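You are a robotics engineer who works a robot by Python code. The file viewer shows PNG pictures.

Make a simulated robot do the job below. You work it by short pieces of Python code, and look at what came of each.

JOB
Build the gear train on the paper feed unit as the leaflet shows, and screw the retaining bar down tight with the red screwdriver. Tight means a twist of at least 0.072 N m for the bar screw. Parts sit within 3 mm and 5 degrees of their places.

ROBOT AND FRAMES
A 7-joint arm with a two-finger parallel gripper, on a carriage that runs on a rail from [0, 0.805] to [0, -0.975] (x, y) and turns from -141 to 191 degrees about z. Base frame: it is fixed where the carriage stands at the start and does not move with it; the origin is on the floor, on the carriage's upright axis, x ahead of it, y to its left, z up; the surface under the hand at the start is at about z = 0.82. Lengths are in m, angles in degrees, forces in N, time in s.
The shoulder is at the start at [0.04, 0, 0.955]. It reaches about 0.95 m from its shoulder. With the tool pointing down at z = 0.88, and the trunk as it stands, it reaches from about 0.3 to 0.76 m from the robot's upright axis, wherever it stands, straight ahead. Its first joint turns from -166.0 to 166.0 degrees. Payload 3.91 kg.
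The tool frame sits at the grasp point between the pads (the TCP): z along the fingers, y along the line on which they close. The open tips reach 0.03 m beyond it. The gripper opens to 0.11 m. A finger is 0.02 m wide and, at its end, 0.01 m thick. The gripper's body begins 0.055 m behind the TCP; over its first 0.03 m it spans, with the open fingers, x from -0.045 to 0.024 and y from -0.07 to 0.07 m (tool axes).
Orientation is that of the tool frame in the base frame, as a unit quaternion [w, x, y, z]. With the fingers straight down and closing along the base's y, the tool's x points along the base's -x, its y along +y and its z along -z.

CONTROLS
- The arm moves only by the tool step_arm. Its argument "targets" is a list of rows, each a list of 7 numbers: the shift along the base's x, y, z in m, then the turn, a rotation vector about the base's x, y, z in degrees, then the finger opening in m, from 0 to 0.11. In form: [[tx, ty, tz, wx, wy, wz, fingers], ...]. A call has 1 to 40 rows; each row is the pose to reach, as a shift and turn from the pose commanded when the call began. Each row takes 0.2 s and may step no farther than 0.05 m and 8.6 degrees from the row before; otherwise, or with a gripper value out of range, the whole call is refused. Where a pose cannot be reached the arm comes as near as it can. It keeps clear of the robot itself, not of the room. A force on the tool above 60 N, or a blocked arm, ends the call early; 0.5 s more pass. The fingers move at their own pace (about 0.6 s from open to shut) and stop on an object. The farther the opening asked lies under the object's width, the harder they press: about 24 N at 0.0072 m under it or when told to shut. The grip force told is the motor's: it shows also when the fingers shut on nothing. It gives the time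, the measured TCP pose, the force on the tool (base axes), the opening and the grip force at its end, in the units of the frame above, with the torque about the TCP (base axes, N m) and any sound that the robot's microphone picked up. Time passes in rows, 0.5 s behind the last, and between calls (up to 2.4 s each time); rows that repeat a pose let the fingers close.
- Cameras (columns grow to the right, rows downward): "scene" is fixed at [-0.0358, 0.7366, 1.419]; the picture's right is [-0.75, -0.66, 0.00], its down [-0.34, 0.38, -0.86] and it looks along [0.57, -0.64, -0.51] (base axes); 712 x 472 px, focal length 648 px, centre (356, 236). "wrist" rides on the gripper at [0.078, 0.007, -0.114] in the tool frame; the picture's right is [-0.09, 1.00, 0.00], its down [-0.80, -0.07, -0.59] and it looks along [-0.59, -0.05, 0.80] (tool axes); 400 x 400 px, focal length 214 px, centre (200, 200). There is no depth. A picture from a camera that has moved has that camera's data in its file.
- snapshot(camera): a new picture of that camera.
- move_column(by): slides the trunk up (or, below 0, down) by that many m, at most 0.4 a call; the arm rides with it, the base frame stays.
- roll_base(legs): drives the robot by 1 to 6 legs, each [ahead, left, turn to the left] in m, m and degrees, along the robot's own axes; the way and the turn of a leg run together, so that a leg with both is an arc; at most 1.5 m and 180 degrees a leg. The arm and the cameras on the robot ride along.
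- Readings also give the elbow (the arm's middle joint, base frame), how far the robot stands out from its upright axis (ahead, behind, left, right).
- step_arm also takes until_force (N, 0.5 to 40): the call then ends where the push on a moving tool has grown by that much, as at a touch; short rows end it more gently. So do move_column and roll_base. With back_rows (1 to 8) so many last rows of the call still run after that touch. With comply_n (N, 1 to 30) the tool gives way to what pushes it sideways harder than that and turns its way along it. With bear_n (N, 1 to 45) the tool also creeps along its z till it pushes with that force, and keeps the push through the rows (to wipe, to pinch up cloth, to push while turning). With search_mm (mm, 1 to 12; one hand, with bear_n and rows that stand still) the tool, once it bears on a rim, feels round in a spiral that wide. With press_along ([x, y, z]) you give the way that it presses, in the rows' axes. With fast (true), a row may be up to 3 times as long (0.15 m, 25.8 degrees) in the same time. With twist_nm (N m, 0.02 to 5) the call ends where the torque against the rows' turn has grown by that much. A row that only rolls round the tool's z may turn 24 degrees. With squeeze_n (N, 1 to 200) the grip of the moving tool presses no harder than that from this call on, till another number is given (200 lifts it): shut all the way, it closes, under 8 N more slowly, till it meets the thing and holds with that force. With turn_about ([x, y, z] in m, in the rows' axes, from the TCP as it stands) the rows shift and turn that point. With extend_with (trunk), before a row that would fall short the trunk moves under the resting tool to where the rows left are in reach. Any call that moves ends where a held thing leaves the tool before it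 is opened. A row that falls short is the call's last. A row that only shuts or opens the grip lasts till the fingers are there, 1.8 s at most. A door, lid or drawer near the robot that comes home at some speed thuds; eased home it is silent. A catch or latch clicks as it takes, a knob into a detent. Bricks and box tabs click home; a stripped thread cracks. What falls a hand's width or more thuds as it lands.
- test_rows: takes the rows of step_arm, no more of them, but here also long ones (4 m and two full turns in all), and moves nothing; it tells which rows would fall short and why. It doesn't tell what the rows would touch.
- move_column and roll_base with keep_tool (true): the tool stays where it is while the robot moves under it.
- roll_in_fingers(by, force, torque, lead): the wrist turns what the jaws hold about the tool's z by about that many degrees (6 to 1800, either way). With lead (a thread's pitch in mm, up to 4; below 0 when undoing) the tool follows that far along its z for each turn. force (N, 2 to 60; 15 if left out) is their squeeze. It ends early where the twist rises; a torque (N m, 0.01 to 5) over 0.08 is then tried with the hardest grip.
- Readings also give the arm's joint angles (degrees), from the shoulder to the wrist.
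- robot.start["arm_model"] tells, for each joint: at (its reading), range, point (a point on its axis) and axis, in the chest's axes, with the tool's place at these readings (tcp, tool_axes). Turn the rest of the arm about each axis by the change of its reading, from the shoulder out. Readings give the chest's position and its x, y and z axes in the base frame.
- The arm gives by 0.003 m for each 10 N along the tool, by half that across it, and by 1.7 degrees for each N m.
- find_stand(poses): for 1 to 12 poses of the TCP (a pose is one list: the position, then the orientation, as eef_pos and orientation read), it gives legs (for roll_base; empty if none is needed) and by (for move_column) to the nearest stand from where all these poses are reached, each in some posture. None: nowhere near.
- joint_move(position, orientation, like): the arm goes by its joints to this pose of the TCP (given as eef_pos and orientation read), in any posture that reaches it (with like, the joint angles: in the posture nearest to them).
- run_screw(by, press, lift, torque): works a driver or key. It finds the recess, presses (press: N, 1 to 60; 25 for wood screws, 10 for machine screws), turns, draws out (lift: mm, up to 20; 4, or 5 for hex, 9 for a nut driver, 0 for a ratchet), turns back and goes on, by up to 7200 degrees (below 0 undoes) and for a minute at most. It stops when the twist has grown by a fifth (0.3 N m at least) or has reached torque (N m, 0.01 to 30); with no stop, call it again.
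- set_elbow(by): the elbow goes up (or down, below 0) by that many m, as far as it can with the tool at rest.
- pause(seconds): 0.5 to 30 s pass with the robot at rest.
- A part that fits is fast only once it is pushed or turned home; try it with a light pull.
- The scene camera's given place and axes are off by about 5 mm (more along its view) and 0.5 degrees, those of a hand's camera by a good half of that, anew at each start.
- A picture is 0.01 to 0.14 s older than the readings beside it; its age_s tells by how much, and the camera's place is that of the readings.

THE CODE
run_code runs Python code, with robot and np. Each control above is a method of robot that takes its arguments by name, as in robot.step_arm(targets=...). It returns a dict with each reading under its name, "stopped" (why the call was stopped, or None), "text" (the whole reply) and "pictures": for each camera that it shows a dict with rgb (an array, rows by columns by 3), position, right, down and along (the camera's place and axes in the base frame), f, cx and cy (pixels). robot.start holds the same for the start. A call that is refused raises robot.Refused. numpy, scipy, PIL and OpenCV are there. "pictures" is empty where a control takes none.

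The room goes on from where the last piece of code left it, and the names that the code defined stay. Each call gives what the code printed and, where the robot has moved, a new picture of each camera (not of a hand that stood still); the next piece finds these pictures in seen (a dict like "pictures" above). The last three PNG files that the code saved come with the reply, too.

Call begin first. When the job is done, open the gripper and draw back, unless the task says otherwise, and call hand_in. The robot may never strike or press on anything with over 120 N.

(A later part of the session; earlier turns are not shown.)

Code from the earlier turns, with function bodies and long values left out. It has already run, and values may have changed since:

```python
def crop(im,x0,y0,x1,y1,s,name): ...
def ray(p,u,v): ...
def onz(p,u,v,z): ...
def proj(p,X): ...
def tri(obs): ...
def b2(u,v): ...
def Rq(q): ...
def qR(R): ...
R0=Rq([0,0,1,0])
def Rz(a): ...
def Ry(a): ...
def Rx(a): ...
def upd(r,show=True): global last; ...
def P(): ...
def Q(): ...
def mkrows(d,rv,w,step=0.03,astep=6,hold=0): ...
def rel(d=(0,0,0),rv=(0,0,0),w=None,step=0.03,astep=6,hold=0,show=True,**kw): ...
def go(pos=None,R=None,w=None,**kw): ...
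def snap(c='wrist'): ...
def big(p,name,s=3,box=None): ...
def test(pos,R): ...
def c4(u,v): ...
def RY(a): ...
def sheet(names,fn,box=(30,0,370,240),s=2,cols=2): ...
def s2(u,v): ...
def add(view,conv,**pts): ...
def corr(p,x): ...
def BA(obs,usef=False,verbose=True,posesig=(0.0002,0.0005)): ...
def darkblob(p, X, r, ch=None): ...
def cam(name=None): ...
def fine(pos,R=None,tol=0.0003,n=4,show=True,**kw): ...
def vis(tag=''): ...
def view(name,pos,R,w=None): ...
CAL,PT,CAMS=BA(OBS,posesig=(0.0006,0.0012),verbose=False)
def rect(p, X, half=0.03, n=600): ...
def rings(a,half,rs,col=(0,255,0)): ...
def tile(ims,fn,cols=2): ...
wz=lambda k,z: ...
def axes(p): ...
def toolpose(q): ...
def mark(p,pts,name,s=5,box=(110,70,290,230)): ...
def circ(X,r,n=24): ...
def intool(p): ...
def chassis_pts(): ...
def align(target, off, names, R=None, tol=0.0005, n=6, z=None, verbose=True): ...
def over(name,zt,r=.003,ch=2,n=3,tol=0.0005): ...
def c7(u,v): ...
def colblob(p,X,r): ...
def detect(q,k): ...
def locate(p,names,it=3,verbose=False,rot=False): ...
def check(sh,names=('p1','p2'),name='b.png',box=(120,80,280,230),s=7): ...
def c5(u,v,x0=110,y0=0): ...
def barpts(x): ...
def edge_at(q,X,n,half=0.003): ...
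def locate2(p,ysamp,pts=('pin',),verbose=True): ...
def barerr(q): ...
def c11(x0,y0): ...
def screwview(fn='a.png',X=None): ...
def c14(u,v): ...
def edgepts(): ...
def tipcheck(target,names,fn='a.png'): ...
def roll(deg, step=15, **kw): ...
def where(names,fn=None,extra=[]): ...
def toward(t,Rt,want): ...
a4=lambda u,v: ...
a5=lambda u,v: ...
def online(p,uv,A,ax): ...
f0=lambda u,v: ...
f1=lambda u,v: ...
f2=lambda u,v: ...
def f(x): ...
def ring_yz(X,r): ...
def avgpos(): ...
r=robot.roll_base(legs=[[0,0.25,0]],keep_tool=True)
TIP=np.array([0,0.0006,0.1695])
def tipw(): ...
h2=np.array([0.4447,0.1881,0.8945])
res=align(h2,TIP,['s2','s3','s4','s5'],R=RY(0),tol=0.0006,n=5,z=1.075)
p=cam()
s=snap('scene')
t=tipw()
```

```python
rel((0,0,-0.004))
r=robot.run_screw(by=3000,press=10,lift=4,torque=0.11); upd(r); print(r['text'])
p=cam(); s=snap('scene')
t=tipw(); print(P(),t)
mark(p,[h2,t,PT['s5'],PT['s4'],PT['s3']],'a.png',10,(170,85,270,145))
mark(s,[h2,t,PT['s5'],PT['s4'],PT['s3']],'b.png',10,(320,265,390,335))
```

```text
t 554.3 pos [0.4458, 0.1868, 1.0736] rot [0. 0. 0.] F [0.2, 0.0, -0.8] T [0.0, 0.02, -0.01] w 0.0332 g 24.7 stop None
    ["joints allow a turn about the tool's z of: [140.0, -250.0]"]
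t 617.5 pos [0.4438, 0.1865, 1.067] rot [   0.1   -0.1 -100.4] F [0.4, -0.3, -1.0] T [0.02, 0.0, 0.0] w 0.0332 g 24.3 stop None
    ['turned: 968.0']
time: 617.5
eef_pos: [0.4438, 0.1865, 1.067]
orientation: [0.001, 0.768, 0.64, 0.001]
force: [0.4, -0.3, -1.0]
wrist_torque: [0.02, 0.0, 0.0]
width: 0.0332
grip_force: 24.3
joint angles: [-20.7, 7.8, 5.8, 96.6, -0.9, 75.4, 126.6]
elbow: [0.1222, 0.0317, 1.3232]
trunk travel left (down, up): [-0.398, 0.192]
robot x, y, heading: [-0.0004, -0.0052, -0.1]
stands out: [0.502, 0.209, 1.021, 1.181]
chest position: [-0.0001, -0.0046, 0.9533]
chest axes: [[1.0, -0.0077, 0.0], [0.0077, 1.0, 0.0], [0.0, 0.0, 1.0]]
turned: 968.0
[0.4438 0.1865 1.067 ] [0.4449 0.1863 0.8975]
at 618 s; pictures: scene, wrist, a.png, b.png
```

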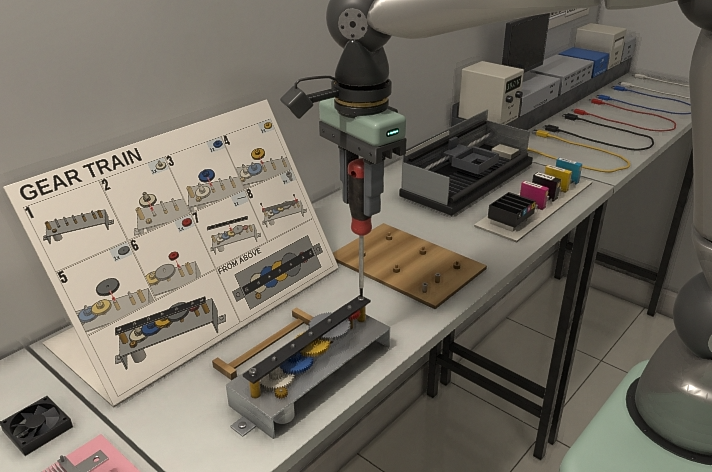

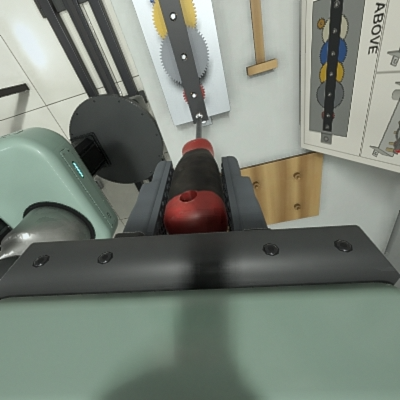

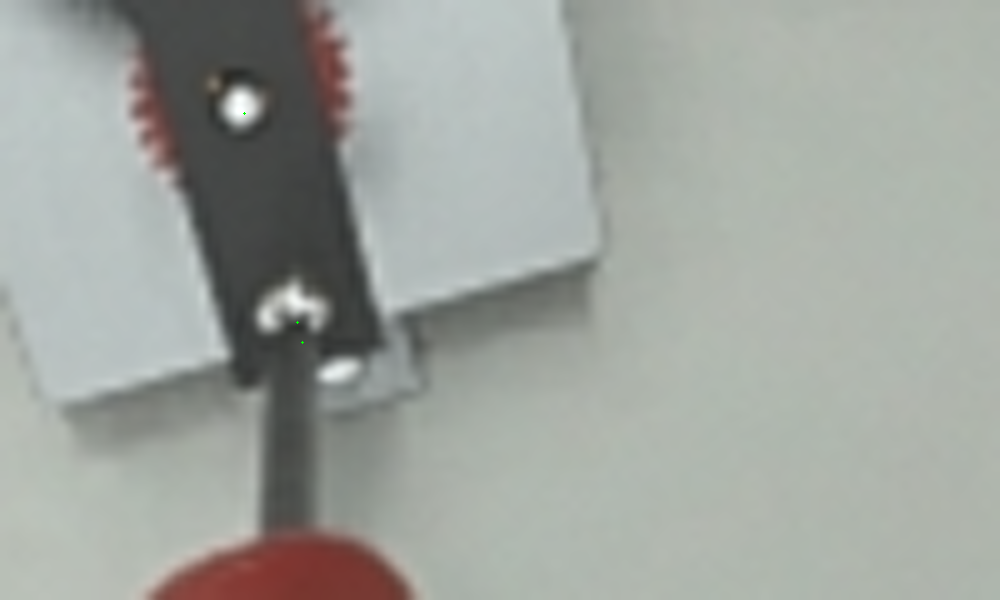

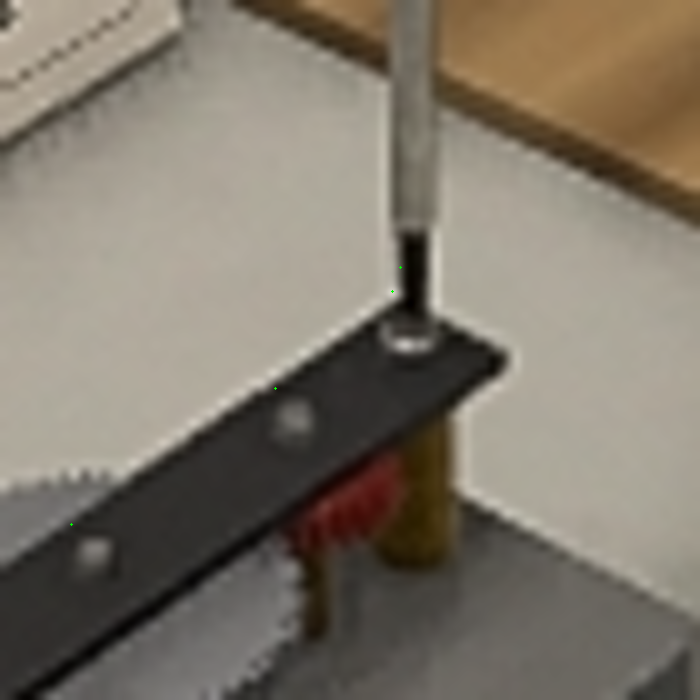

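```python
def scr(tq=0.11,by=3000,box=(320,265,390,335),h=h2):
    r=robot.run_screw(by=by,press=10,lift=4,torque=tq); upd(r); print(r['text'])
    p=cam(); s=snap('scene')
    t=tipw(); print(P(),t)
    mark(p,[h,t],'a.png',10,(160,85,240,145))
    mark(s,[h,t],'b.png',10,box)
    return r
r=scr()
```

```text
t 627.7 pos [0.4447, 0.1877, 1.0602] rot [  0.2  -0.1 -65.8] F [-0.2, 0.9, 0.1] T [0.0, 0.04, 0.01] w 0.0332 g 23.7 stop the twist has grown
    ['turned: 132.0', 'stopped: the twist has grown']
time: 627.7
eef_pos: [0.4447, 0.1877, 1.0602]
orientation: [0.001, 0.543, 0.84, 0.002]
force: [-0.2, 0.9, 0.1]
wrist_torque: [0.0, 0.04, 0.01]
width: 0.0332
grip_force: 23.7
joint angles: [-19.2, 7.9, 7.4, 97.4, -1.1, 74.5, 92.1]
elbow: [0.1241, 0.026, 1.3244]
trunk travel left (down, up): [-0.398, 0.192]
robot x, y, heading: [-0.0004, -0.0052, -0.1]
stands out: [0.504, 0.209, 1.021, 1.181]
chest position: [-0.0001, -0.0046, 0.9532]
chest axes: [[1.0, -0.0077, 0.0], [0.0077, 1.0, 0.0], [0.0, 0.0, 1.0]]
turned: 132.0
stopped: the twist has grown
[0.4447 0.1877 1.0602] [0.4459 0.1883 0.8907]
at 628 s; pictures: scene, wrist, a.png, b.png
```

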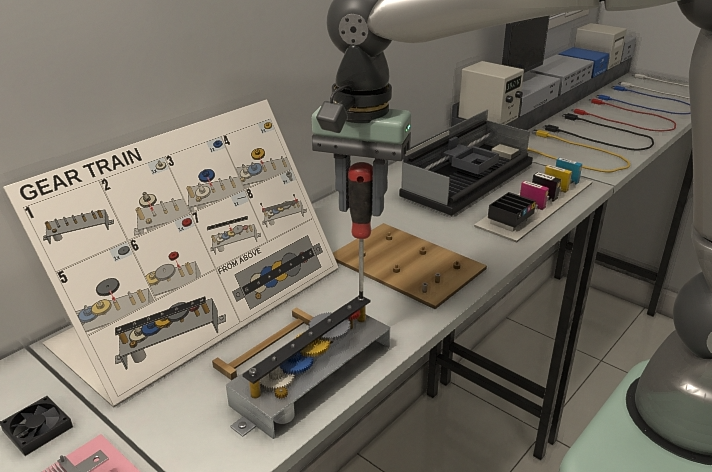

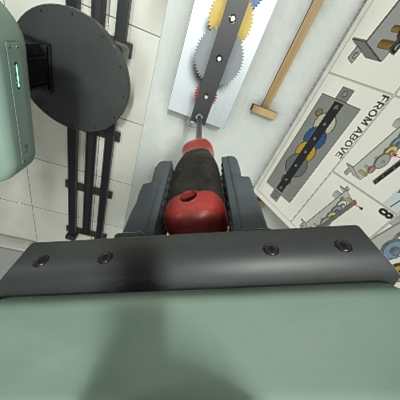

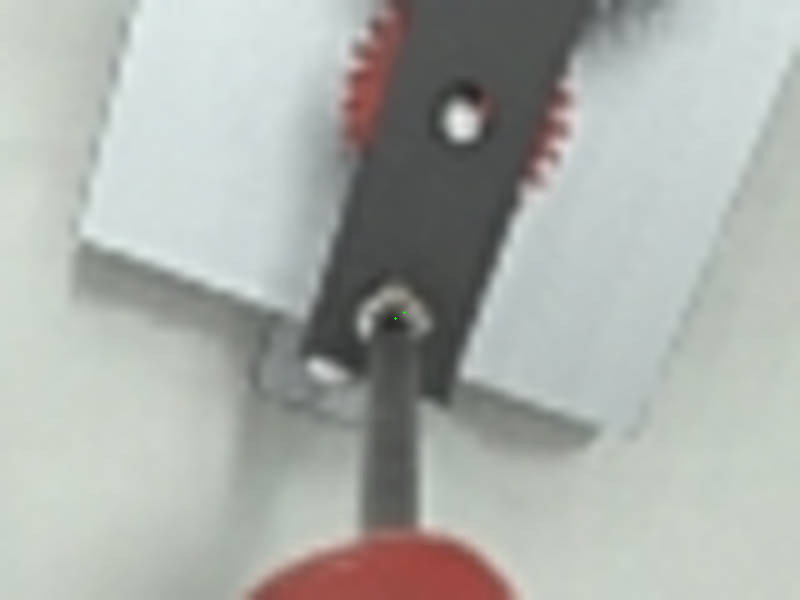

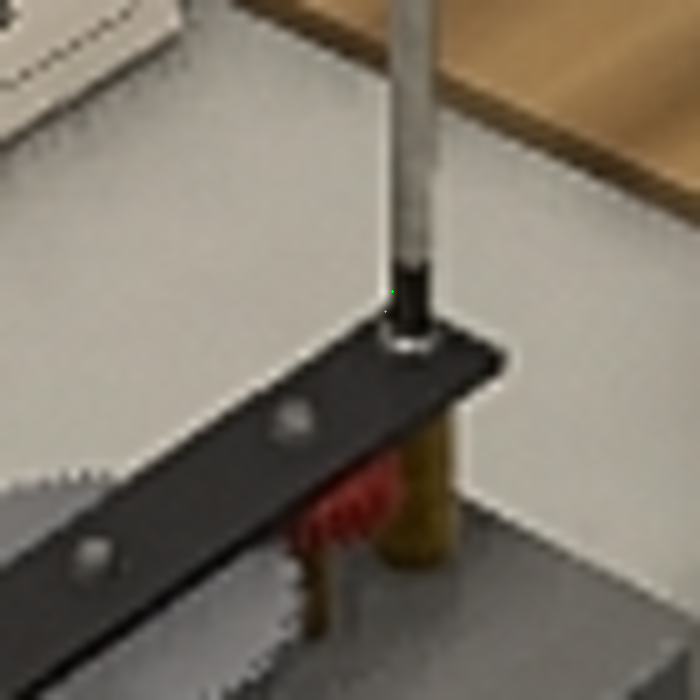

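```python
def tq(n=4):
    T=[];F=[]
    for i in range(n):
        r=robot.pause(seconds=0.5); T.append(r['wrist_torque']); F.append(r['force'])
    upd_q(r)
    return np.mean(T,0),np.std(T,0),np.mean(F,0)
import io,contextlib
def upd_q(r):
    with contextlib.redirect_stdout(io.StringIO()): upd(r)
print('rest',tq(6))
r=robot.step_arm(targets=[[0,0,0,0,0,0,0.0]]*8,bear_n=10); upd(r)
print('pressed',tq(6))
```

```text
rest (array([ 0.0033, -0.0033,  0.0067]), array([0.032 , 0.0205, 0.0229]), array([-0.5167,  0.3333,  0.0333]))
t 632.8 pos [0.4446, 0.1879, 1.0602] rot [  0.2  -0.1 -65.8] F [-0.9, -1.3, 8.8] T [-0.08, 0.09, 0.01] w 0.0332 g 24.3 stop None
    ['mean force: [-0.41, -0.21, 8.67]', "joints allow a turn about the tool's z of: [80.0, -270.0]"]
pressed (array([-0.0633,  0.0783,  0.0383]), array([0.0149, 0.0234, 0.0203]), array([-0.4   , -0.3333,  8.3833]))
at 636 s; pictures: scene, wrist
```

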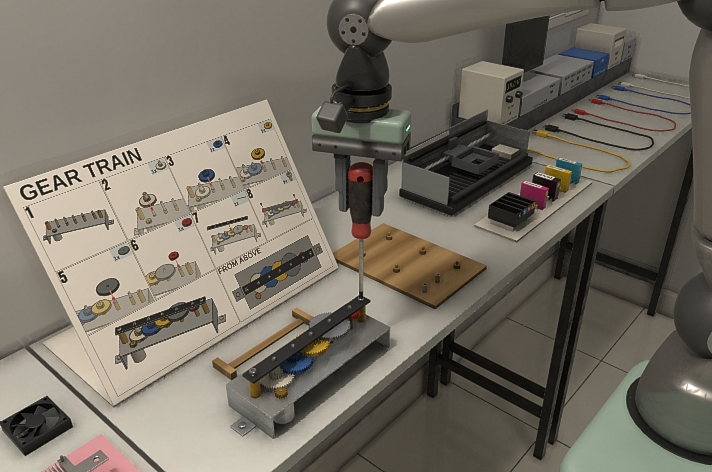

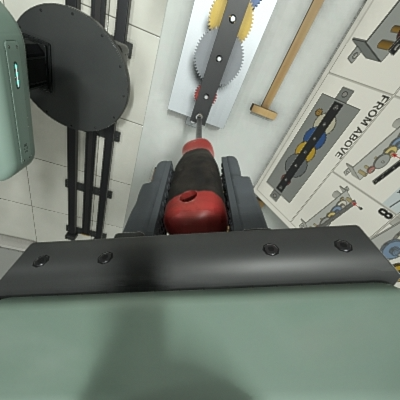

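```python
def proof(maxsteps=8,d=2.0,goal=0.10):
    for i in range(maxsteps):
        r=robot.step_arm(targets=[[0,0,0,0,0,-d/2,0.0],[0,0,0,0,0,-d,0.0],[0,0,0,0,0,-d,0.0]]); upd_q(r)
        T,sd,F=tq(8)
        yaw=(Q()*R0.inv()).as_rotvec(degrees=True)[2]
        print(i,'yaw %.1f'%yaw,'z %.4f'%P()[2],'T',np.round(T,3),'F',np.round(F,1),r.get('stopped'),[l for l in r['text'].split('\n') if 'sound' in l or 'heard' in l])
        if T[2]>=goal: break
proof(6)
```

```text
0 yaw -67.6 z 1.0603 T [-0.096  0.15   0.041] F [-0.9 -0.6  9.1] None []
1 yaw -69.6 z 1.0594 T [-0.03   0.055  0.042] F [ 0.1 -0.2  9.1] None []
2 yaw -71.5 z 1.0594 T [-0.053  0.091  0.032] F [-0.9 -0.6  9.1] None []
3 yaw -73.6 z 1.0615 T [-0.13   0.124  0.05 ] F [-0.8 -1.   9.1] None []
4 yaw -75.5 z 1.0606 T [-0.071  0.026  0.042] F [-0.2 -0.3  8.7] None []
5 yaw -77.5 z 1.0609 T [0.071 0.048 0.062] F [-0.3  0.4  6.8] None []
at 666 s; pictures: scene, wrist
```

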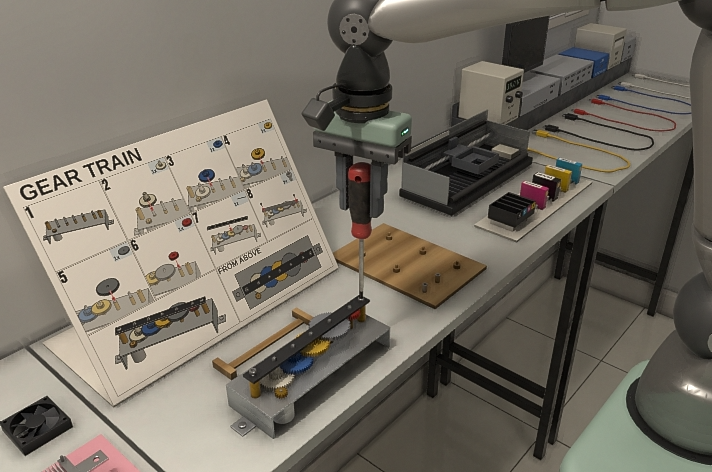

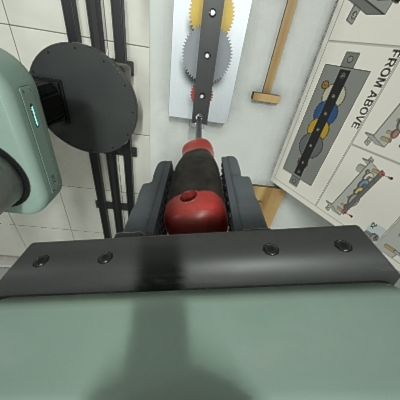

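```python
proof(8,d=2.0,goal=0.095)
```

```text
0 yaw -79.3 z 1.0608 T [-0.05   0.011  0.074] F [-0.2  0.1  8.9] None []
1 yaw -81.5 z 1.0601 T [ 0.032 -0.031  0.078] F [0.3 0.2 9.1] None []
2 yaw -83.5 z 1.0607 T [0.13  0.006 0.076] F [-0.1  0.6  6.5] None []
3 yaw -85.4 z 1.0607 T [ 0.014 -0.031  0.074] F [0.3 0.4 8.6] None []
4 yaw -87.4 z 1.0612 T [ 0.006 -0.016  0.068] F [-0.  -0.2 11.5] None []
5 yaw -89.4 z 1.0611 T [-0.04   0.039  0.092] F [-0.3 -0.1  8.6] None []
6 yaw -91.3 z 1.0609 T [0.109 0.064 0.097] F [-0.5  0.7 11.4] None []
at 700 s; pictures: scene, wrist
```

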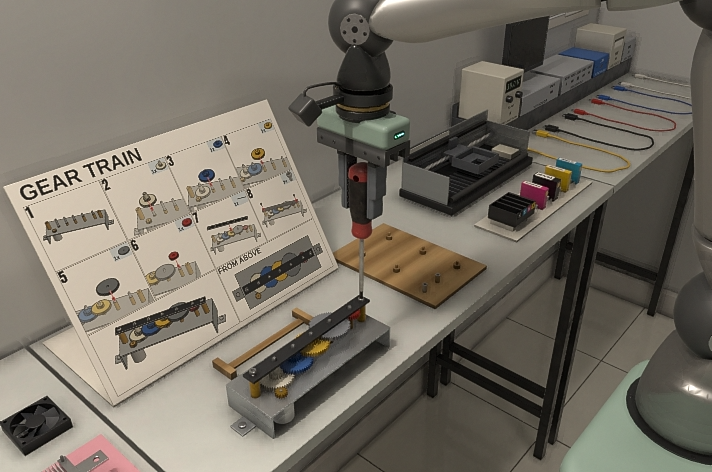

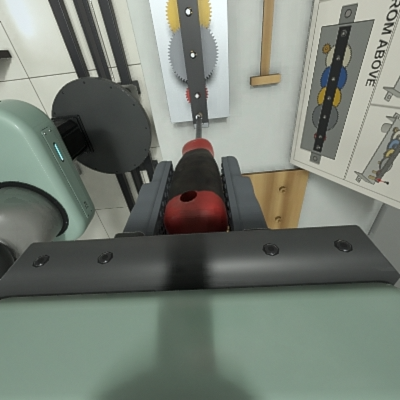

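```python
print(tq(12))
proof(5,d=2.5,goal=0.12)
print(tq(12))
```

```text
(array([0.1083, 0.0783, 0.0842]), array([0.0199, 0.0276, 0.0256]), array([-0.4167,  0.4583, 10.95  ]))
0 yaw -94.1 z 1.0609 T [-0.061  0.036  0.095] F [-0.3 -0.6  8.7] None []
1 yaw -96.3 z 1.0612 T [-0.051  0.046  0.095] F [-0.7 -0.2  8.7] None []
2 yaw -99.0 z 1.0608 T [ 0.02  -0.045  0.092] F [0.4 0.3 6.5] None []
3 yaw -101.1 z 1.0616 T [-0.055  0.048  0.103] F [-0.4 -0.   8.8] None []
4 yaw -103.8 z 1.0610 T [-0.044  0.026  0.072] F [-0.2 -0.1  6.6] None []
(array([-0.0433,  0.0183,  0.0942]), array([0.0184, 0.0177, 0.0284]), array([-0.1667, -0.25  ,  6.6083]))
at 737 s; pictures: scene, wrist
```

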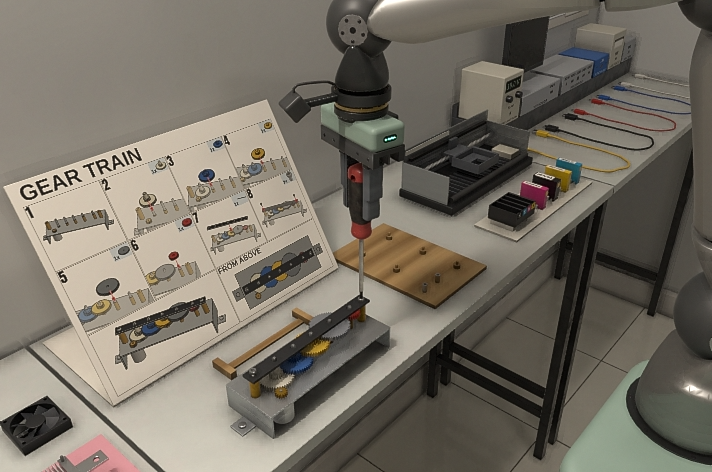

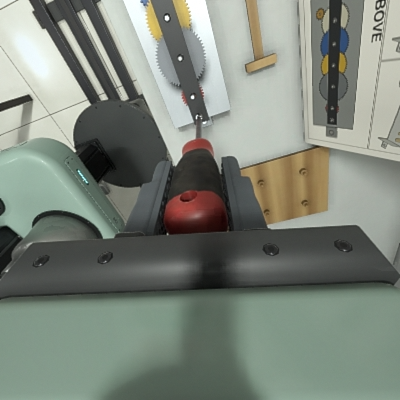

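```python
def tq(n=4):
    T=[];F=[]
    for i in range(n):
        r=robot.pause(seconds=0.5); T.append(r['wrist_torque']); F.append(r['force'])
        ex=[k for k in r.keys() if k not in KEYS]
        if ex: print('extra',{k:r[k] for k in ex})
    upd_q(r)
    return np.mean(T,0),np.std(T,0),np.mean(F,0)
r=robot.pause(seconds=0.5); KEYS=set(r.keys()); print(KEYS)
def stp(d,n=20):
    r=robot.step_arm(targets=[[0,0,0,0,0,-d/2,0.0],[0,0,0,0,0,-d,0.0],[0,0,0,0,0,-d,0.0],[0,0,0,0,0,-d,0.0]],bear_n=11); upd_q(r)
    ex=[k for k in r.keys() if k not in KEYS]
    T,sd,F=tq(n)
    yaw=(Q()*R0.inv()).as_rotvec(degrees=True)[2]
    print('yaw %.1f'%yaw,'z %.4f'%P()[2],'T',np.round(T,3),'F',np.round(F,1),r.get('stopped'),{k:r[k] for k in ex})
    return T[2]
stp(0); stp(3); stp(3)
```

```text
{'stopped', 'mean force', 'time', 'wrist_torque', 'chest position', 'pictures', 'orientation', 'width', 'joint angles', 'eef_pos', 'grip_force', 'trunk travel left (down, up)', 'text', 'chest axes', 'elbow', 'force', 'stands out', 'robot x, y, heading'}
yaw -103.8 z 1.0610 T [-0.02   0.048  0.106] F [-0.5 -0.2 10.9] None {"joints allow a turn about the tool's z of": [40.0, -310.0]}
yaw -106.7 z 1.0608 T [0.02  0.045 0.101] F [-0.4 -0.  10.9] None {"joints allow a turn about the tool's z of": [40.0, -310.0]}
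yaw -109.8 z 1.0608 T [0.06  0.066 0.113] F [-0.7  0.3 11.3] None {"joints allow a turn about the tool's z of": [30.0, -310.0]}
at 772 s; pictures: scene, wrist
```

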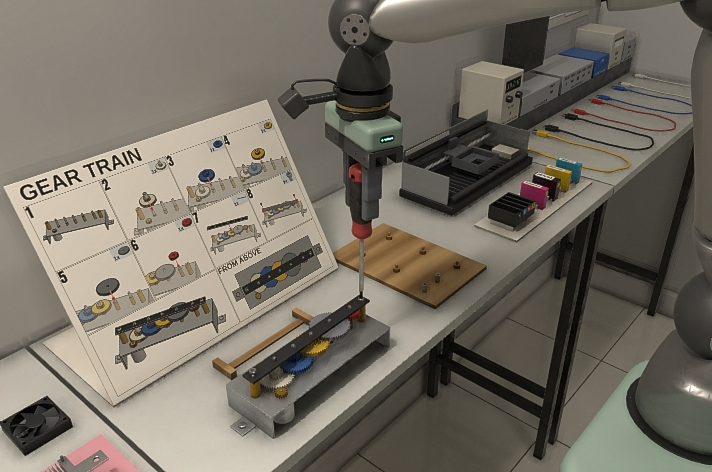

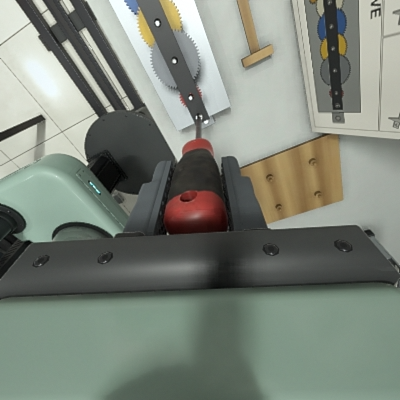

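```python
t_=stp(4,16)
if t_<0.122: t_=stp(4,16)
# unwind a little, lift out
r=robot.step_arm(targets=[[0,0,0.001,0,0,1.0,0.0],[0,0,0.004,0,0,1.5,0.0],[0,0,0.010,0,0,1.5,0.0],[0,0,0.02,0,0,1.5,0.0]]); upd(r)
print('zero',tq(20))
p=cam(); s=snap('scene')
big(p,'a.png',10,(160,85,240,145))
big(s,'b.png',10,(320,265,390,335))
```

```text
yaw -113.8 z 1.0612 T [ 0.027 -0.037  0.106] F [0.  0.1 8.6] None {"joints allow a turn about the tool's z of": [30.0, -320.0]}
yaw -117.7 z 1.0603 T [-0.017  0.031  0.111] F [-0.4 -0.4 10.8] None {"joints allow a turn about the tool's z of": [30.0, -320.0]}
t 791.8 pos [0.4433, 0.1867, 1.0765] rot [   0.    -0.4 -116.8] F [-0.1, 0.0, -1.4] T [-0.03, 0.03, -0.03] w 0.0332 g 23.9 stop None
    ["joints allow a turn about the tool's z of: [30.0, -320.0]"]
zero (array([ 0.    , -0.003 ,  0.0005]), array([0.02  , 0.0257, 0.0206]), array([ 0.025,  0.085, -0.765]))
at 802 s; pictures: scene, wrist, a.png, b.png
```

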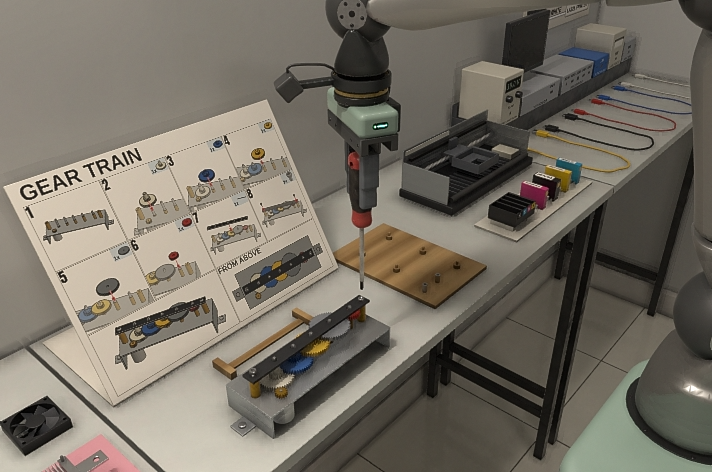

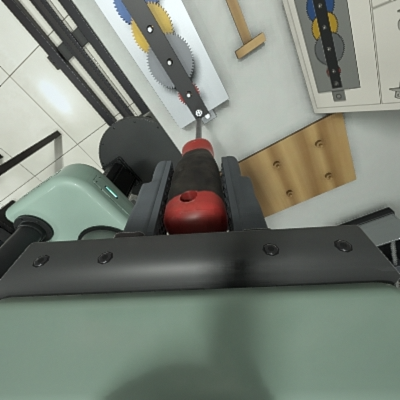

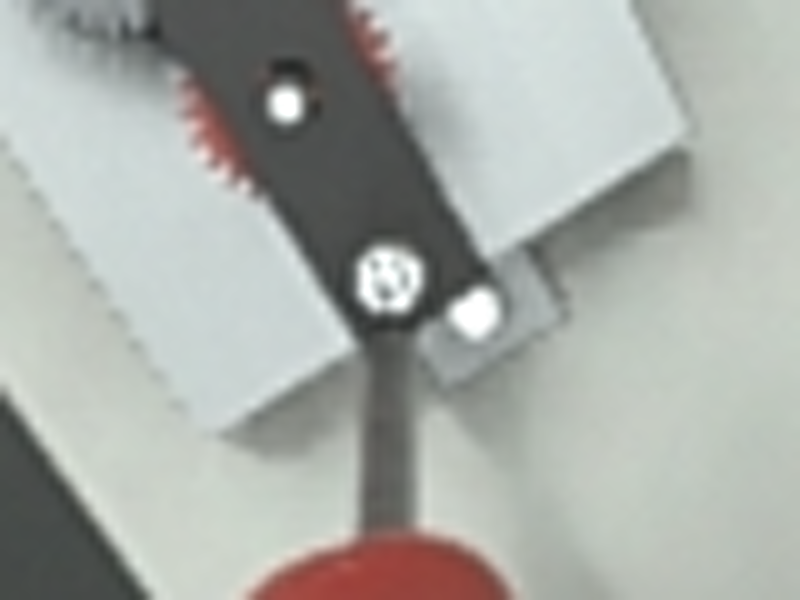

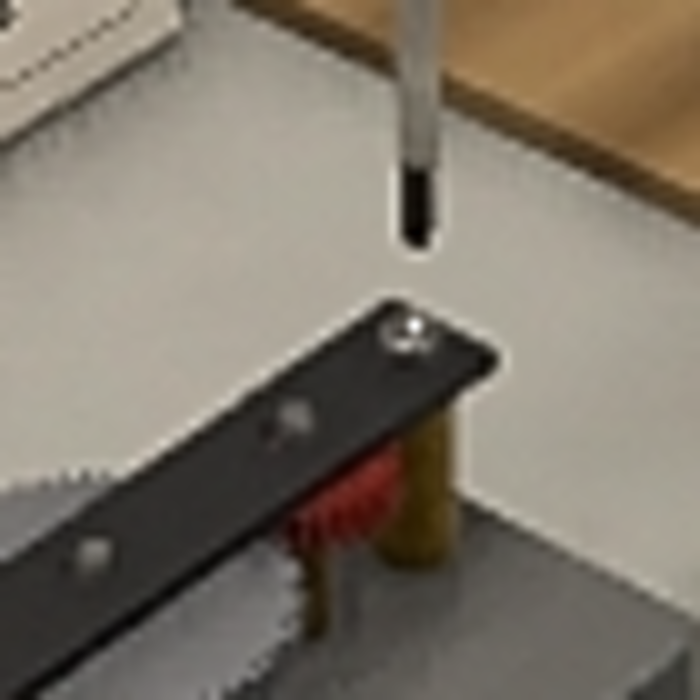

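```python
rel((0,0,0.025))
go((0.445,0.29,1.10),RY(-55))
go((0.4448,0.385,1.10),RY(0))
h1=np.array([0.4448,0.3857,0.8945])
go((0.4448,0.385,1.078),RY(0))
res=align(h1,TIP,['s1','s2','s3','s4'],R=RY(0),tol=0.0006,n=6,z=1.075)
p=cam(); s=snap('scene')
t=tipw(); print(P(),t)
mark(p,[h1,t,PT['s1'],PT['s2'],PT['s3']],'a.png',10,(130,85,230,145))
mark(s,[h1,t,PT['s1'],PT['s2']],'b.png',10,(220,335,290,405))
```

```text
t 802.7 pos [0.4452, 0.1893, 1.1018] rot [   0.    -0.4 -116.8] F [0.6, -1.1, -1.5] T [-0.01, -0.01, -0.03] w 0.0332 g 23.9 stop None
    ["joints allow a turn about the tool's z of: [30.0, -320.0]"]
t 805.3 pos [0.4443, 0.2876, 1.099] rot [ -0.1   0.  -54.6] F [-0.8, -1.3, -1.0] T [-0.01, 0.01, -0.01] w 0.0332 g 24.0 stop None
    ["joints allow a turn about the tool's z of: [80.0, -310.0]"]
t 807.8 pos [0.4443, 0.3851, 1.1004] rot [ 0.1  0.3 -0.1] F [0.4, 0.5, -1.6] T [-0.01, 0.02, -0.02] w 0.0332 g 24.3 stop None
    ["joints allow a turn about the tool's z of: [130.0, -240.0]"]
t 808.4 pos [0.4457, 0.385, 1.0778] rot [ 0.1  0.3 -0.2] F [0.3, -0.7, -1.0] T [0.01, 0.02, 0.0] w 0.0332 g 23.9 stop None
    ["joints allow a turn about the tool's z of: [130.0, -250.0]"]
0 err mm [-0.58 -0.35 -2.39] tcp [0.4458 0.3852 1.0774] rot [-0.1  -0.15  0.23] dx [-0.3  0.3 -0.2]
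1 err mm [-0.25 -0.01 -0.46] tcp [0.4459 0.3849 1.0755] rot [-0.08 -0.3   0.28] dx [0.6 0.7 0.2]
[0.4464 0.3842 1.0748] [0.4454 0.3851 0.9053]
at 809 s; pictures: scene, wrist, a.png, b.png
```

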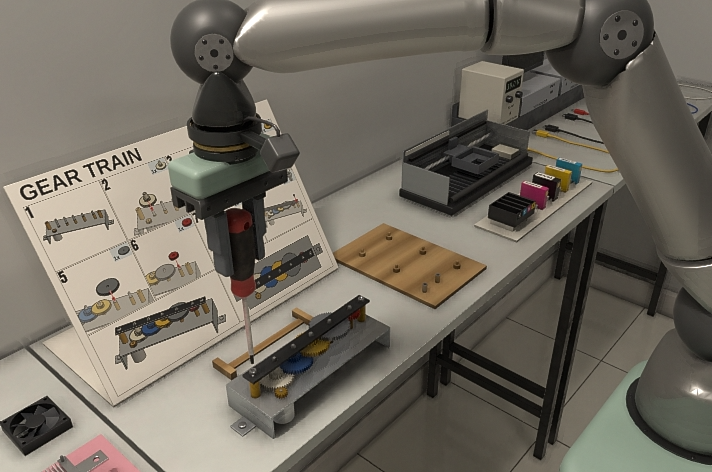

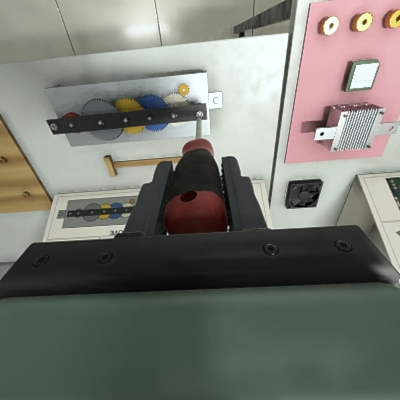

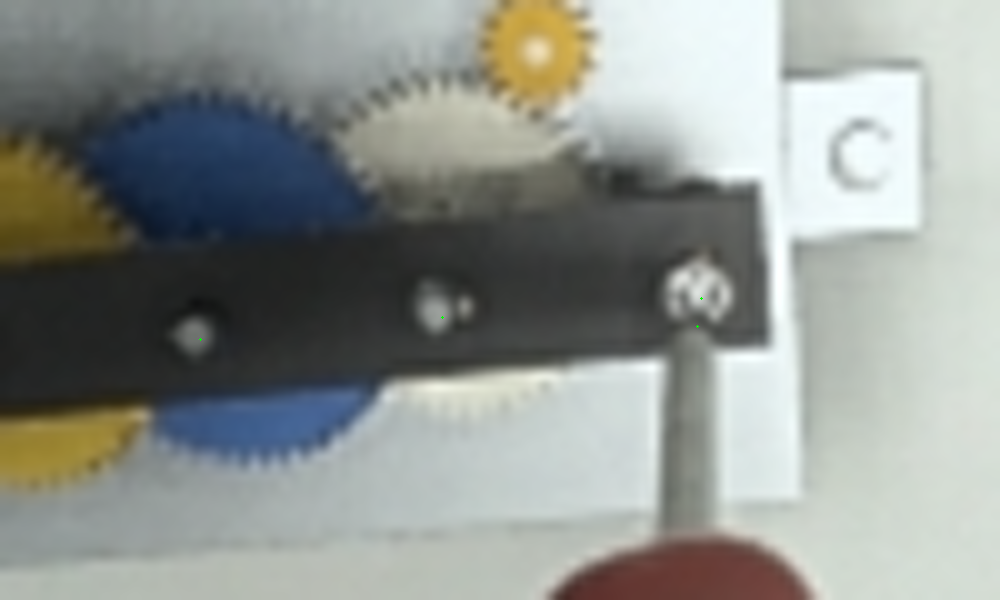

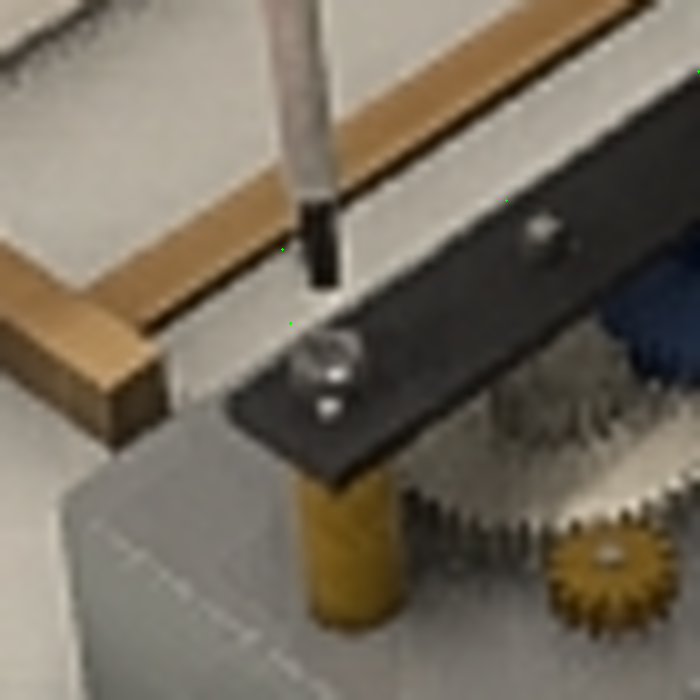

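```python
rel((0,0,-0.004))
r=scr(tq=0.12,by=720,box=(220,335,290,405),h=h1)
```

```text
t 809.4 pos [0.4457, 0.3821, 1.0709] rot [ 0.1  0.2 -0.2] F [-0.1, 0.7, -1.2] T [0.0, 0.05, 0.02] w 0.0332 g 24.1 stop None
    ["joints allow a turn about the tool's z of: [130.0, -250.0]"]
t 860.8 pos [0.4444, 0.3834, 1.0629] rot [  0.1  -0.2 -37.7] F [-0.3, 0.1, -1.6] T [0.01, 0.0, -0.02] w 0.0328 g 24.6 stop None
    ['turned: 718.0']
time: 860.8
eef_pos: [0.4444, 0.3834, 1.0629]
orientation: [0.002, 0.323, 0.946, 0.001]
force: [-0.3, 0.1, -1.6]
wrist_torque: [0.01, 0.0, -0.02]
width: 0.0328
grip_force: 24.6
joint angles: [-40.4, 25.8, 6.1, 72.0, -2.8, 82.1, 83.5]
elbow: [0.1905, 0.1273, 1.2774]
trunk travel left (down, up): [-0.397, 0.193]
robot x, y, heading: [-0.0004, -0.0052, -0.1]
stands out: [0.496, 0.209, 1.021, 1.181]
chest position: [0.0014, -0.006, 0.9531]
chest axes: [[1.0, -0.0077, 0.0], [0.0077, 1.0, -0.0001], [0.0, 0.0001, 1.0]]
turned: 718.0
[0.4444 0.3834 1.0629] [0.4455 0.384  0.8934]
at 861 s; pictures: scene, wrist, a.png, b.png
```

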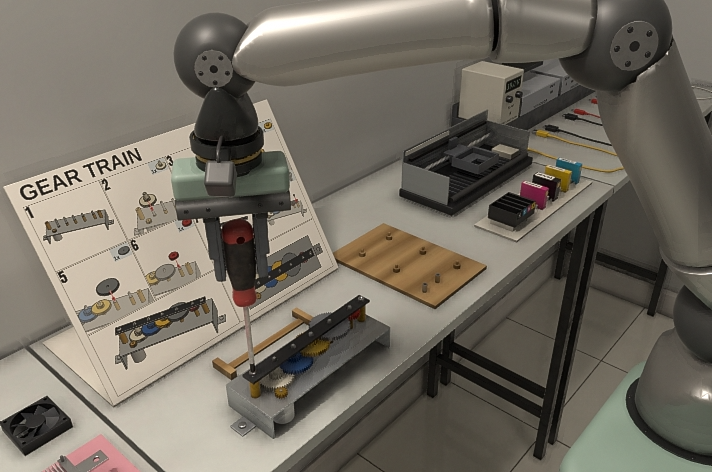

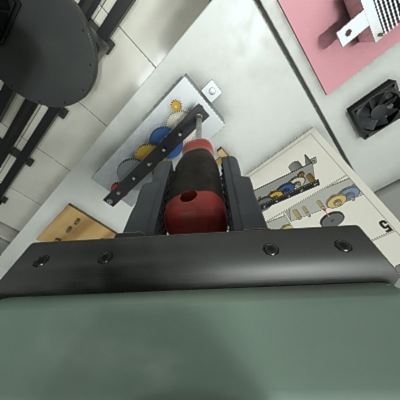

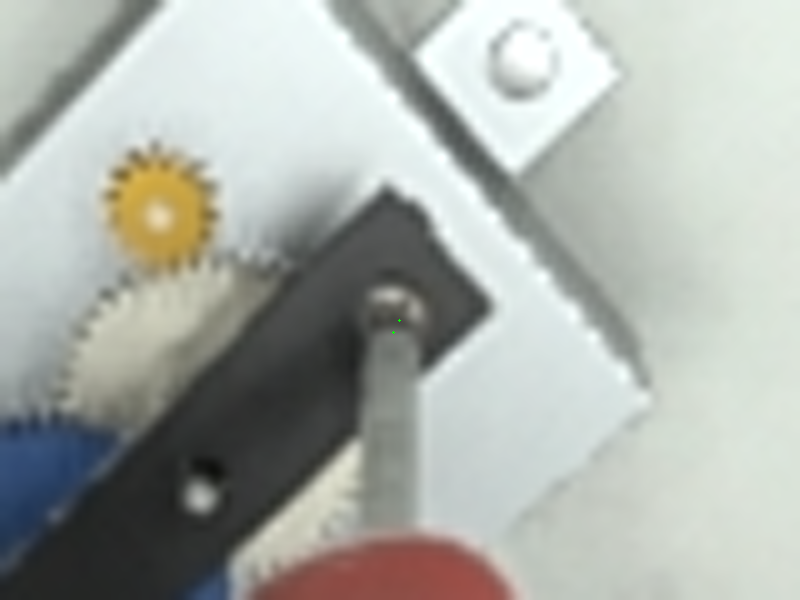

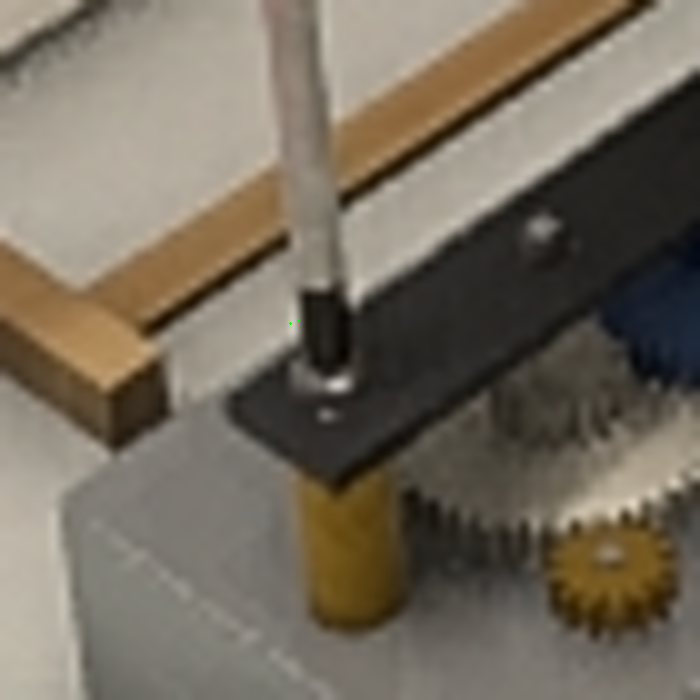

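```python
def stp(d,n=20,bn=10):
    k=max(1,int(np.ceil(abs(d)/4)))
    rows=[[0,0,0,0,0,-d*(i+1)/k,0.0] for i in range(k)]+[[0,0,0,0,0,-d,0.0]]*2
    r=robot.step_arm(targets=rows,bear_n=bn); upd_q(r)
    ex=[k for k in r.keys() if k not in KEYS and not k.startswith('joints allow')]
    T,sd,F=tq(n)
    yaw=(Q()*R0.inv()).as_rotvec(degrees=True)[2]
    print('yaw %.1f'%yaw,'z %.4f'%P()[2],'T',np.round(T,3),'F',np.round(F,1),r.get('stopped'),{k:r[k] for k in ex})
    return T[2]
r=robot.step_arm(targets=[[0,0,0,0,0,0,0.0]]*8,bear_n=10); upd(r)
stp(0,8)
for i in range(5):
    if stp(15,8)>0.06: break
```

```text
t 862.6 pos [0.4433, 0.3839, 1.0614] rot [  0.4  -0.2 -37.7] F [-0.3, 0.1, 8.3] T [0.04, -0.04, 0.0] w 0.0328 g 24.3 stop None
    ['mean force: [0.08, -0.11, 8.19]', "joints allow a turn about the tool's z of: [100.0, -290.0]"]
yaw -37.8 z 1.0618 T [-0.065  0.036 -0.008] F [-0.1 -0.4  7.9] None {}
yaw -52.8 z 1.0618 T [-0.015  0.01  -0.009] F [-0.3  0.2  7.7] None {}
yaw -67.3 z 1.0618 T [-0.008  0.002 -0.011] F [-0.2 -0.2  9.9] None {}
yaw -82.6 z 1.0617 T [-0.046 -0.024  0.001] F [ 0.1 -0.3  9.3] None {}
yaw -97.7 z 1.0611 T [ 0.082 -0.03  -0.01 ] F [0.1 0.4 9.7] None {}
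yaw -112.4 z 1.0614 T [-0.039  0.    -0.011] F [ 0.1 -0.1  7.7] None {}
at 895 s; pictures: scene, wrist
```

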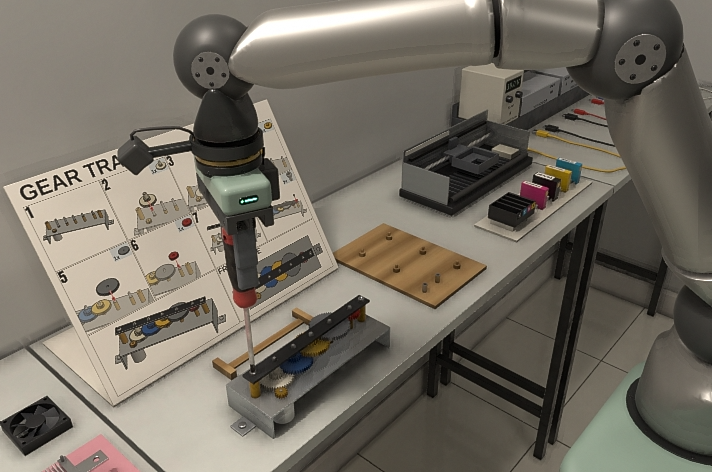

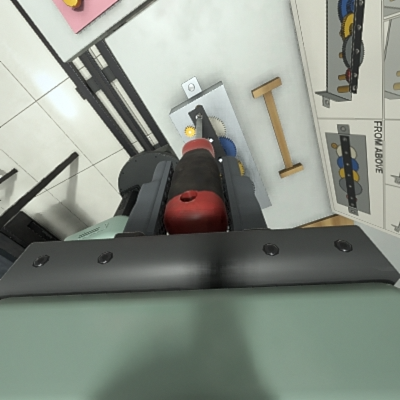

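```python
rel((0,0,0.009))
r=scr(tq=0.11,by=1000,box=(220,335,290,405),h=h1)
```

```text
t 895.4 pos [0.4438, 0.3831, 1.065] rot [   0.    -0.1 -112.4] F [-0.9, 1.0, -0.6] T [-0.01, 0.01, 0.03] w 0.0328 g 23.8 stop None
    ["joints allow a turn about the tool's z of: [20.0, -360.0]"]
t 946.5 pos [0.4444, 0.3852, 1.0608] rot [ -0.1  -0.1 -25.2] F [-0.7, -0.6, 0.0] T [0.02, -0.02, -0.01] w 0.0328 g 24.3 stop the twist has grown
    ['turned: 74.0', 'stopped: the twist has grown']
time: 946.5
eef_pos: [0.4444, 0.3852, 1.0608]
orientation: [0.001, 0.218, 0.976, -0.001]
force: [-0.7, -0.6, 0.0]
wrist_torque: [0.02, -0.02, -0.01]
width: 0.0328
grip_force: 24.3
joint angles: [-41.2, 26.1, 4.9, 71.7, -2.3, 82.3, 70.6]
elbow: [0.1895, 0.1282, 1.278]
trunk travel left (down, up): [-0.397, 0.193]
robot x, y, heading: [-0.0004, -0.0052, -0.1]
stands out: [0.497, 0.209, 1.021, 1.181]
chest position: [0.0014, -0.0061, 0.953]
chest axes: [[1.0, -0.0077, 0.0], [0.0077, 1.0, 0.0], [0.0, 0.0, 1.0]]
turned: 74.0
stopped: the twist has grown
[0.4444 0.3852 1.0608] [0.4449 0.3853 0.8913]
at 946 s; pictures: scene, wrist, a.png, b.png
```

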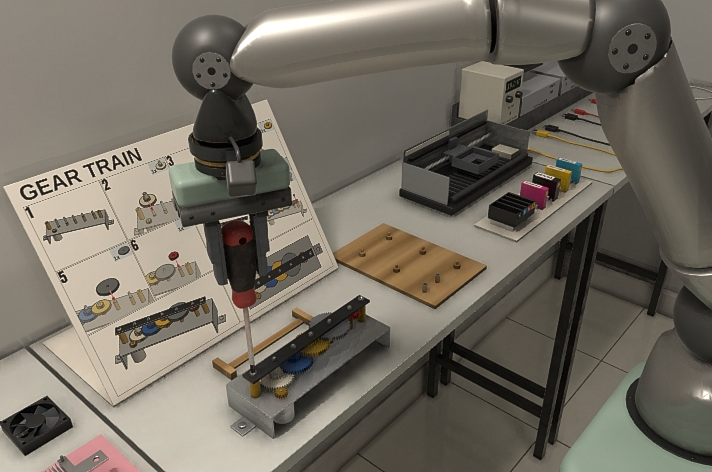

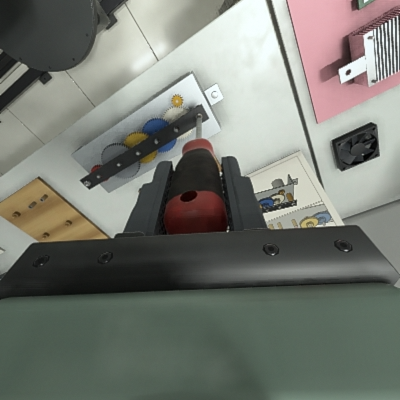

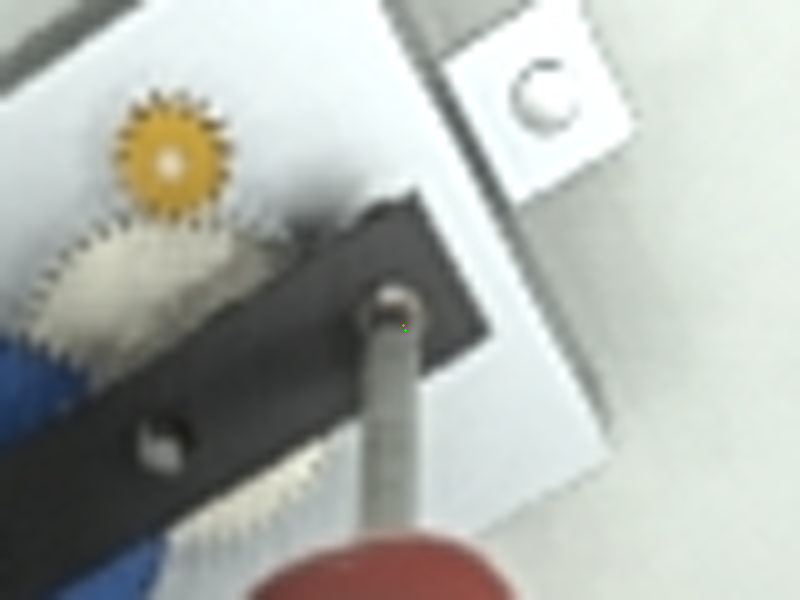

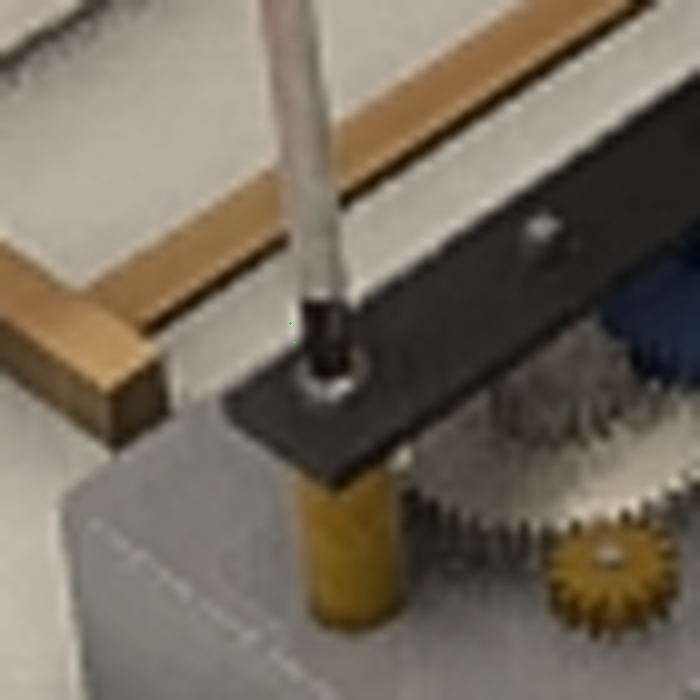

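```python
r=robot.step_arm(targets=[[0,0,0,0,0,0,0.0]]*8,bear_n=11); upd(r)
stp(0,12,11)
for i in range(10):
    if stp(4,12,11)>0.105: break
```

```text
t 948.2 pos [0.4443, 0.3852, 1.0608] rot [ -0.1  -0.1 -25.2] F [-0.4, -0.3, 10.1] T [-0.1, 0.08, 0.02] w 0.0328 g 24.1 stop None
    ['mean force: [-0.48, -0.31, 9.51]', "joints allow a turn about the tool's z of: [110.0, -270.0]"]
yaw -25.2 z 1.0608 T [-0.068  0.063  0.007] F [-0.7 -0.4 10. ] None {}
yaw -29.0 z 1.0608 T [-0.012  0.039  0.083] F [-0.3  0.2 11.8] None {}
yaw -32.9 z 1.0599 T [-0.038  0.008  0.08 ] F [-0.1 -0.3  9.9] None {}
yaw -37.1 z 1.0599 T [-0.02   0.057  0.081] F [-0.5 -0.1  9.6] None {}
yaw -41.1 z 1.0602 T [-0.034  0.008  0.086] F [-0.2 -0.  10. ] None {}
yaw -44.9 z 1.0591 T [-0.108  0.014  0.101] F [-0.2 -0.5 12.3] None {}
yaw -48.9 z 1.0600 T [-0.024  0.034  0.076] F [-0.1 -0.1  9.7] None {}
yaw -52.9 z 1.0599 T [-0.039  0.033  0.141] F [-0.2 -0.4 10. ] None {}
at 1004 s; pictures: scene, wrist
```

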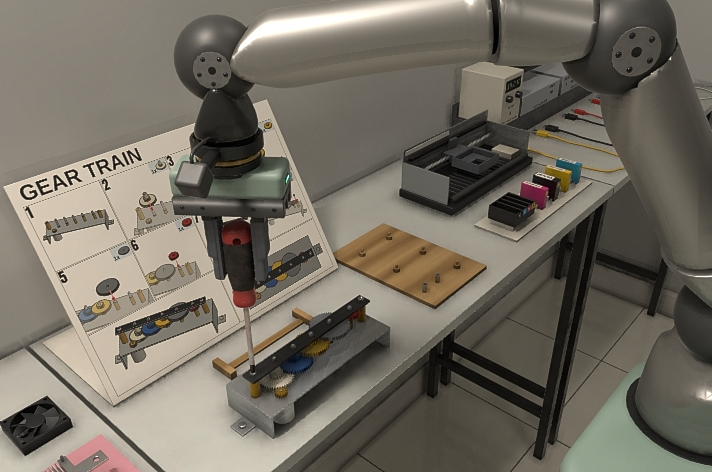

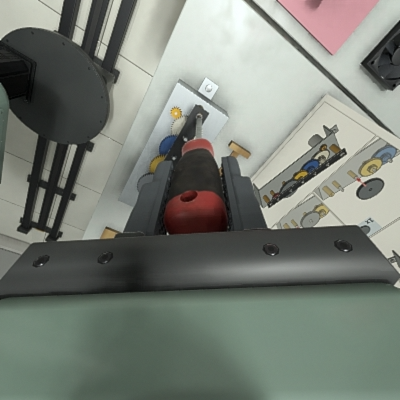

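```python
print(tq(16))
r=robot.step_arm(targets=[[0,0,0.000,0,0,1.5,0.0],[0,0,0.004,0,0,2.5,0.0],[0,0,0.010,0,0,2.5,0.0],[0,0,0.02,0,0,2.5,0.0],[0,0,0.04,0,0,2.5,0.0]]); upd(r)
s=snap('scene'); big(s,'c.png',10,(220,335,290,405))
go((0.4447,0.1875,1.10),RY(-24.5))
go((0.4447,0.1875,1.076),RY(-24.5))
h2=np.array([0.4447,0.1881,0.892])
res=align(h2,TIP,['s2','s3','s4','s5'],R=RY(-24.5),tol=0.0006,n=6,z=1.070)
p=cam(); s=snap('scene')
t=tipw(); print(P(),t)
mark(p,[h2,t,PT['s5'],PT['s4'],PT['s3']],'a.png',10,(170,75,270,135))
mark(s,[h2,t,PT['s5'],PT['s4'],PT['s3']],'b.png',10,(320,265,390,335))
```

```text
(array([-0.0394,  0.0331,  0.1113]), array([0.0192, 0.0149, 0.0193]), array([-0.5188, -0.3375,  9.7   ]))
t 1013.7 pos [0.4442, 0.3818, 1.0967] rot [ -0.1   0.  -50.9] F [-0.9, 0.6, -0.9] T [0.04, 0.04, 0.02] w 0.0328 g 24.3 stop None
    ["joints allow a turn about the tool's z of: [80.0, -290.0]"]
t 1015.6 pos [0.4424, 0.1909, 1.0985] rot [ -0.1  -0.1 -24.5] F [0.0, -0.4, -1.4] T [0.02, -0.04, -0.03] w 0.0328 g 24.0 stop None
    ["joints allow a turn about the tool's z of: [120.0, -220.0]"]
t 1016.1 pos [0.4445, 0.1881, 1.0765] rot [ -0.1   0.  -24.5] F [0.0, -0.2, -1.0] T [0.0, 0.0, 0.03] w 0.0328 g 24.4 stop None
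    ["joints allow a turn about the tool's z of: [120.0, -220.0]"]
0 err mm [ 0.55 -0.59 -5.14] tcp [0.4435 0.1884 1.0751] rot [0.08 0.13 0.05] dx [-0.6  0.  -0.3]
1 err mm [-0.97 -0.54 -0.29] tcp [0.445  0.1884 1.0703] rot [0.1  0.14 0.08] dx [-1.   0.2 -0.3]
2 err mm [-0.98  0.98 -0.05] tcp [0.445 0.187 1.07 ] rot [0.14 0.14 0.01] dx [-0.6 -0.4 -0.8]
3 err mm [-1.34 -0.64 -0.17] tcp [0.4454 0.1885 1.0702] rot [0.1  0.14 0.03] dx [ 0.  -0.6  0. ]
4 err mm [-0.21  0.15  0.28] tcp [0.4444 0.1877 1.0697] rot [0.09 0.08 0.01] dx [ 0.1 -0.3 -0.1]
[0.4451 0.1865 1.0696] [0.4453 0.1867 0.9001]
at 1018 s; pictures: scene, wrist, c.png, a.png, b.png
```

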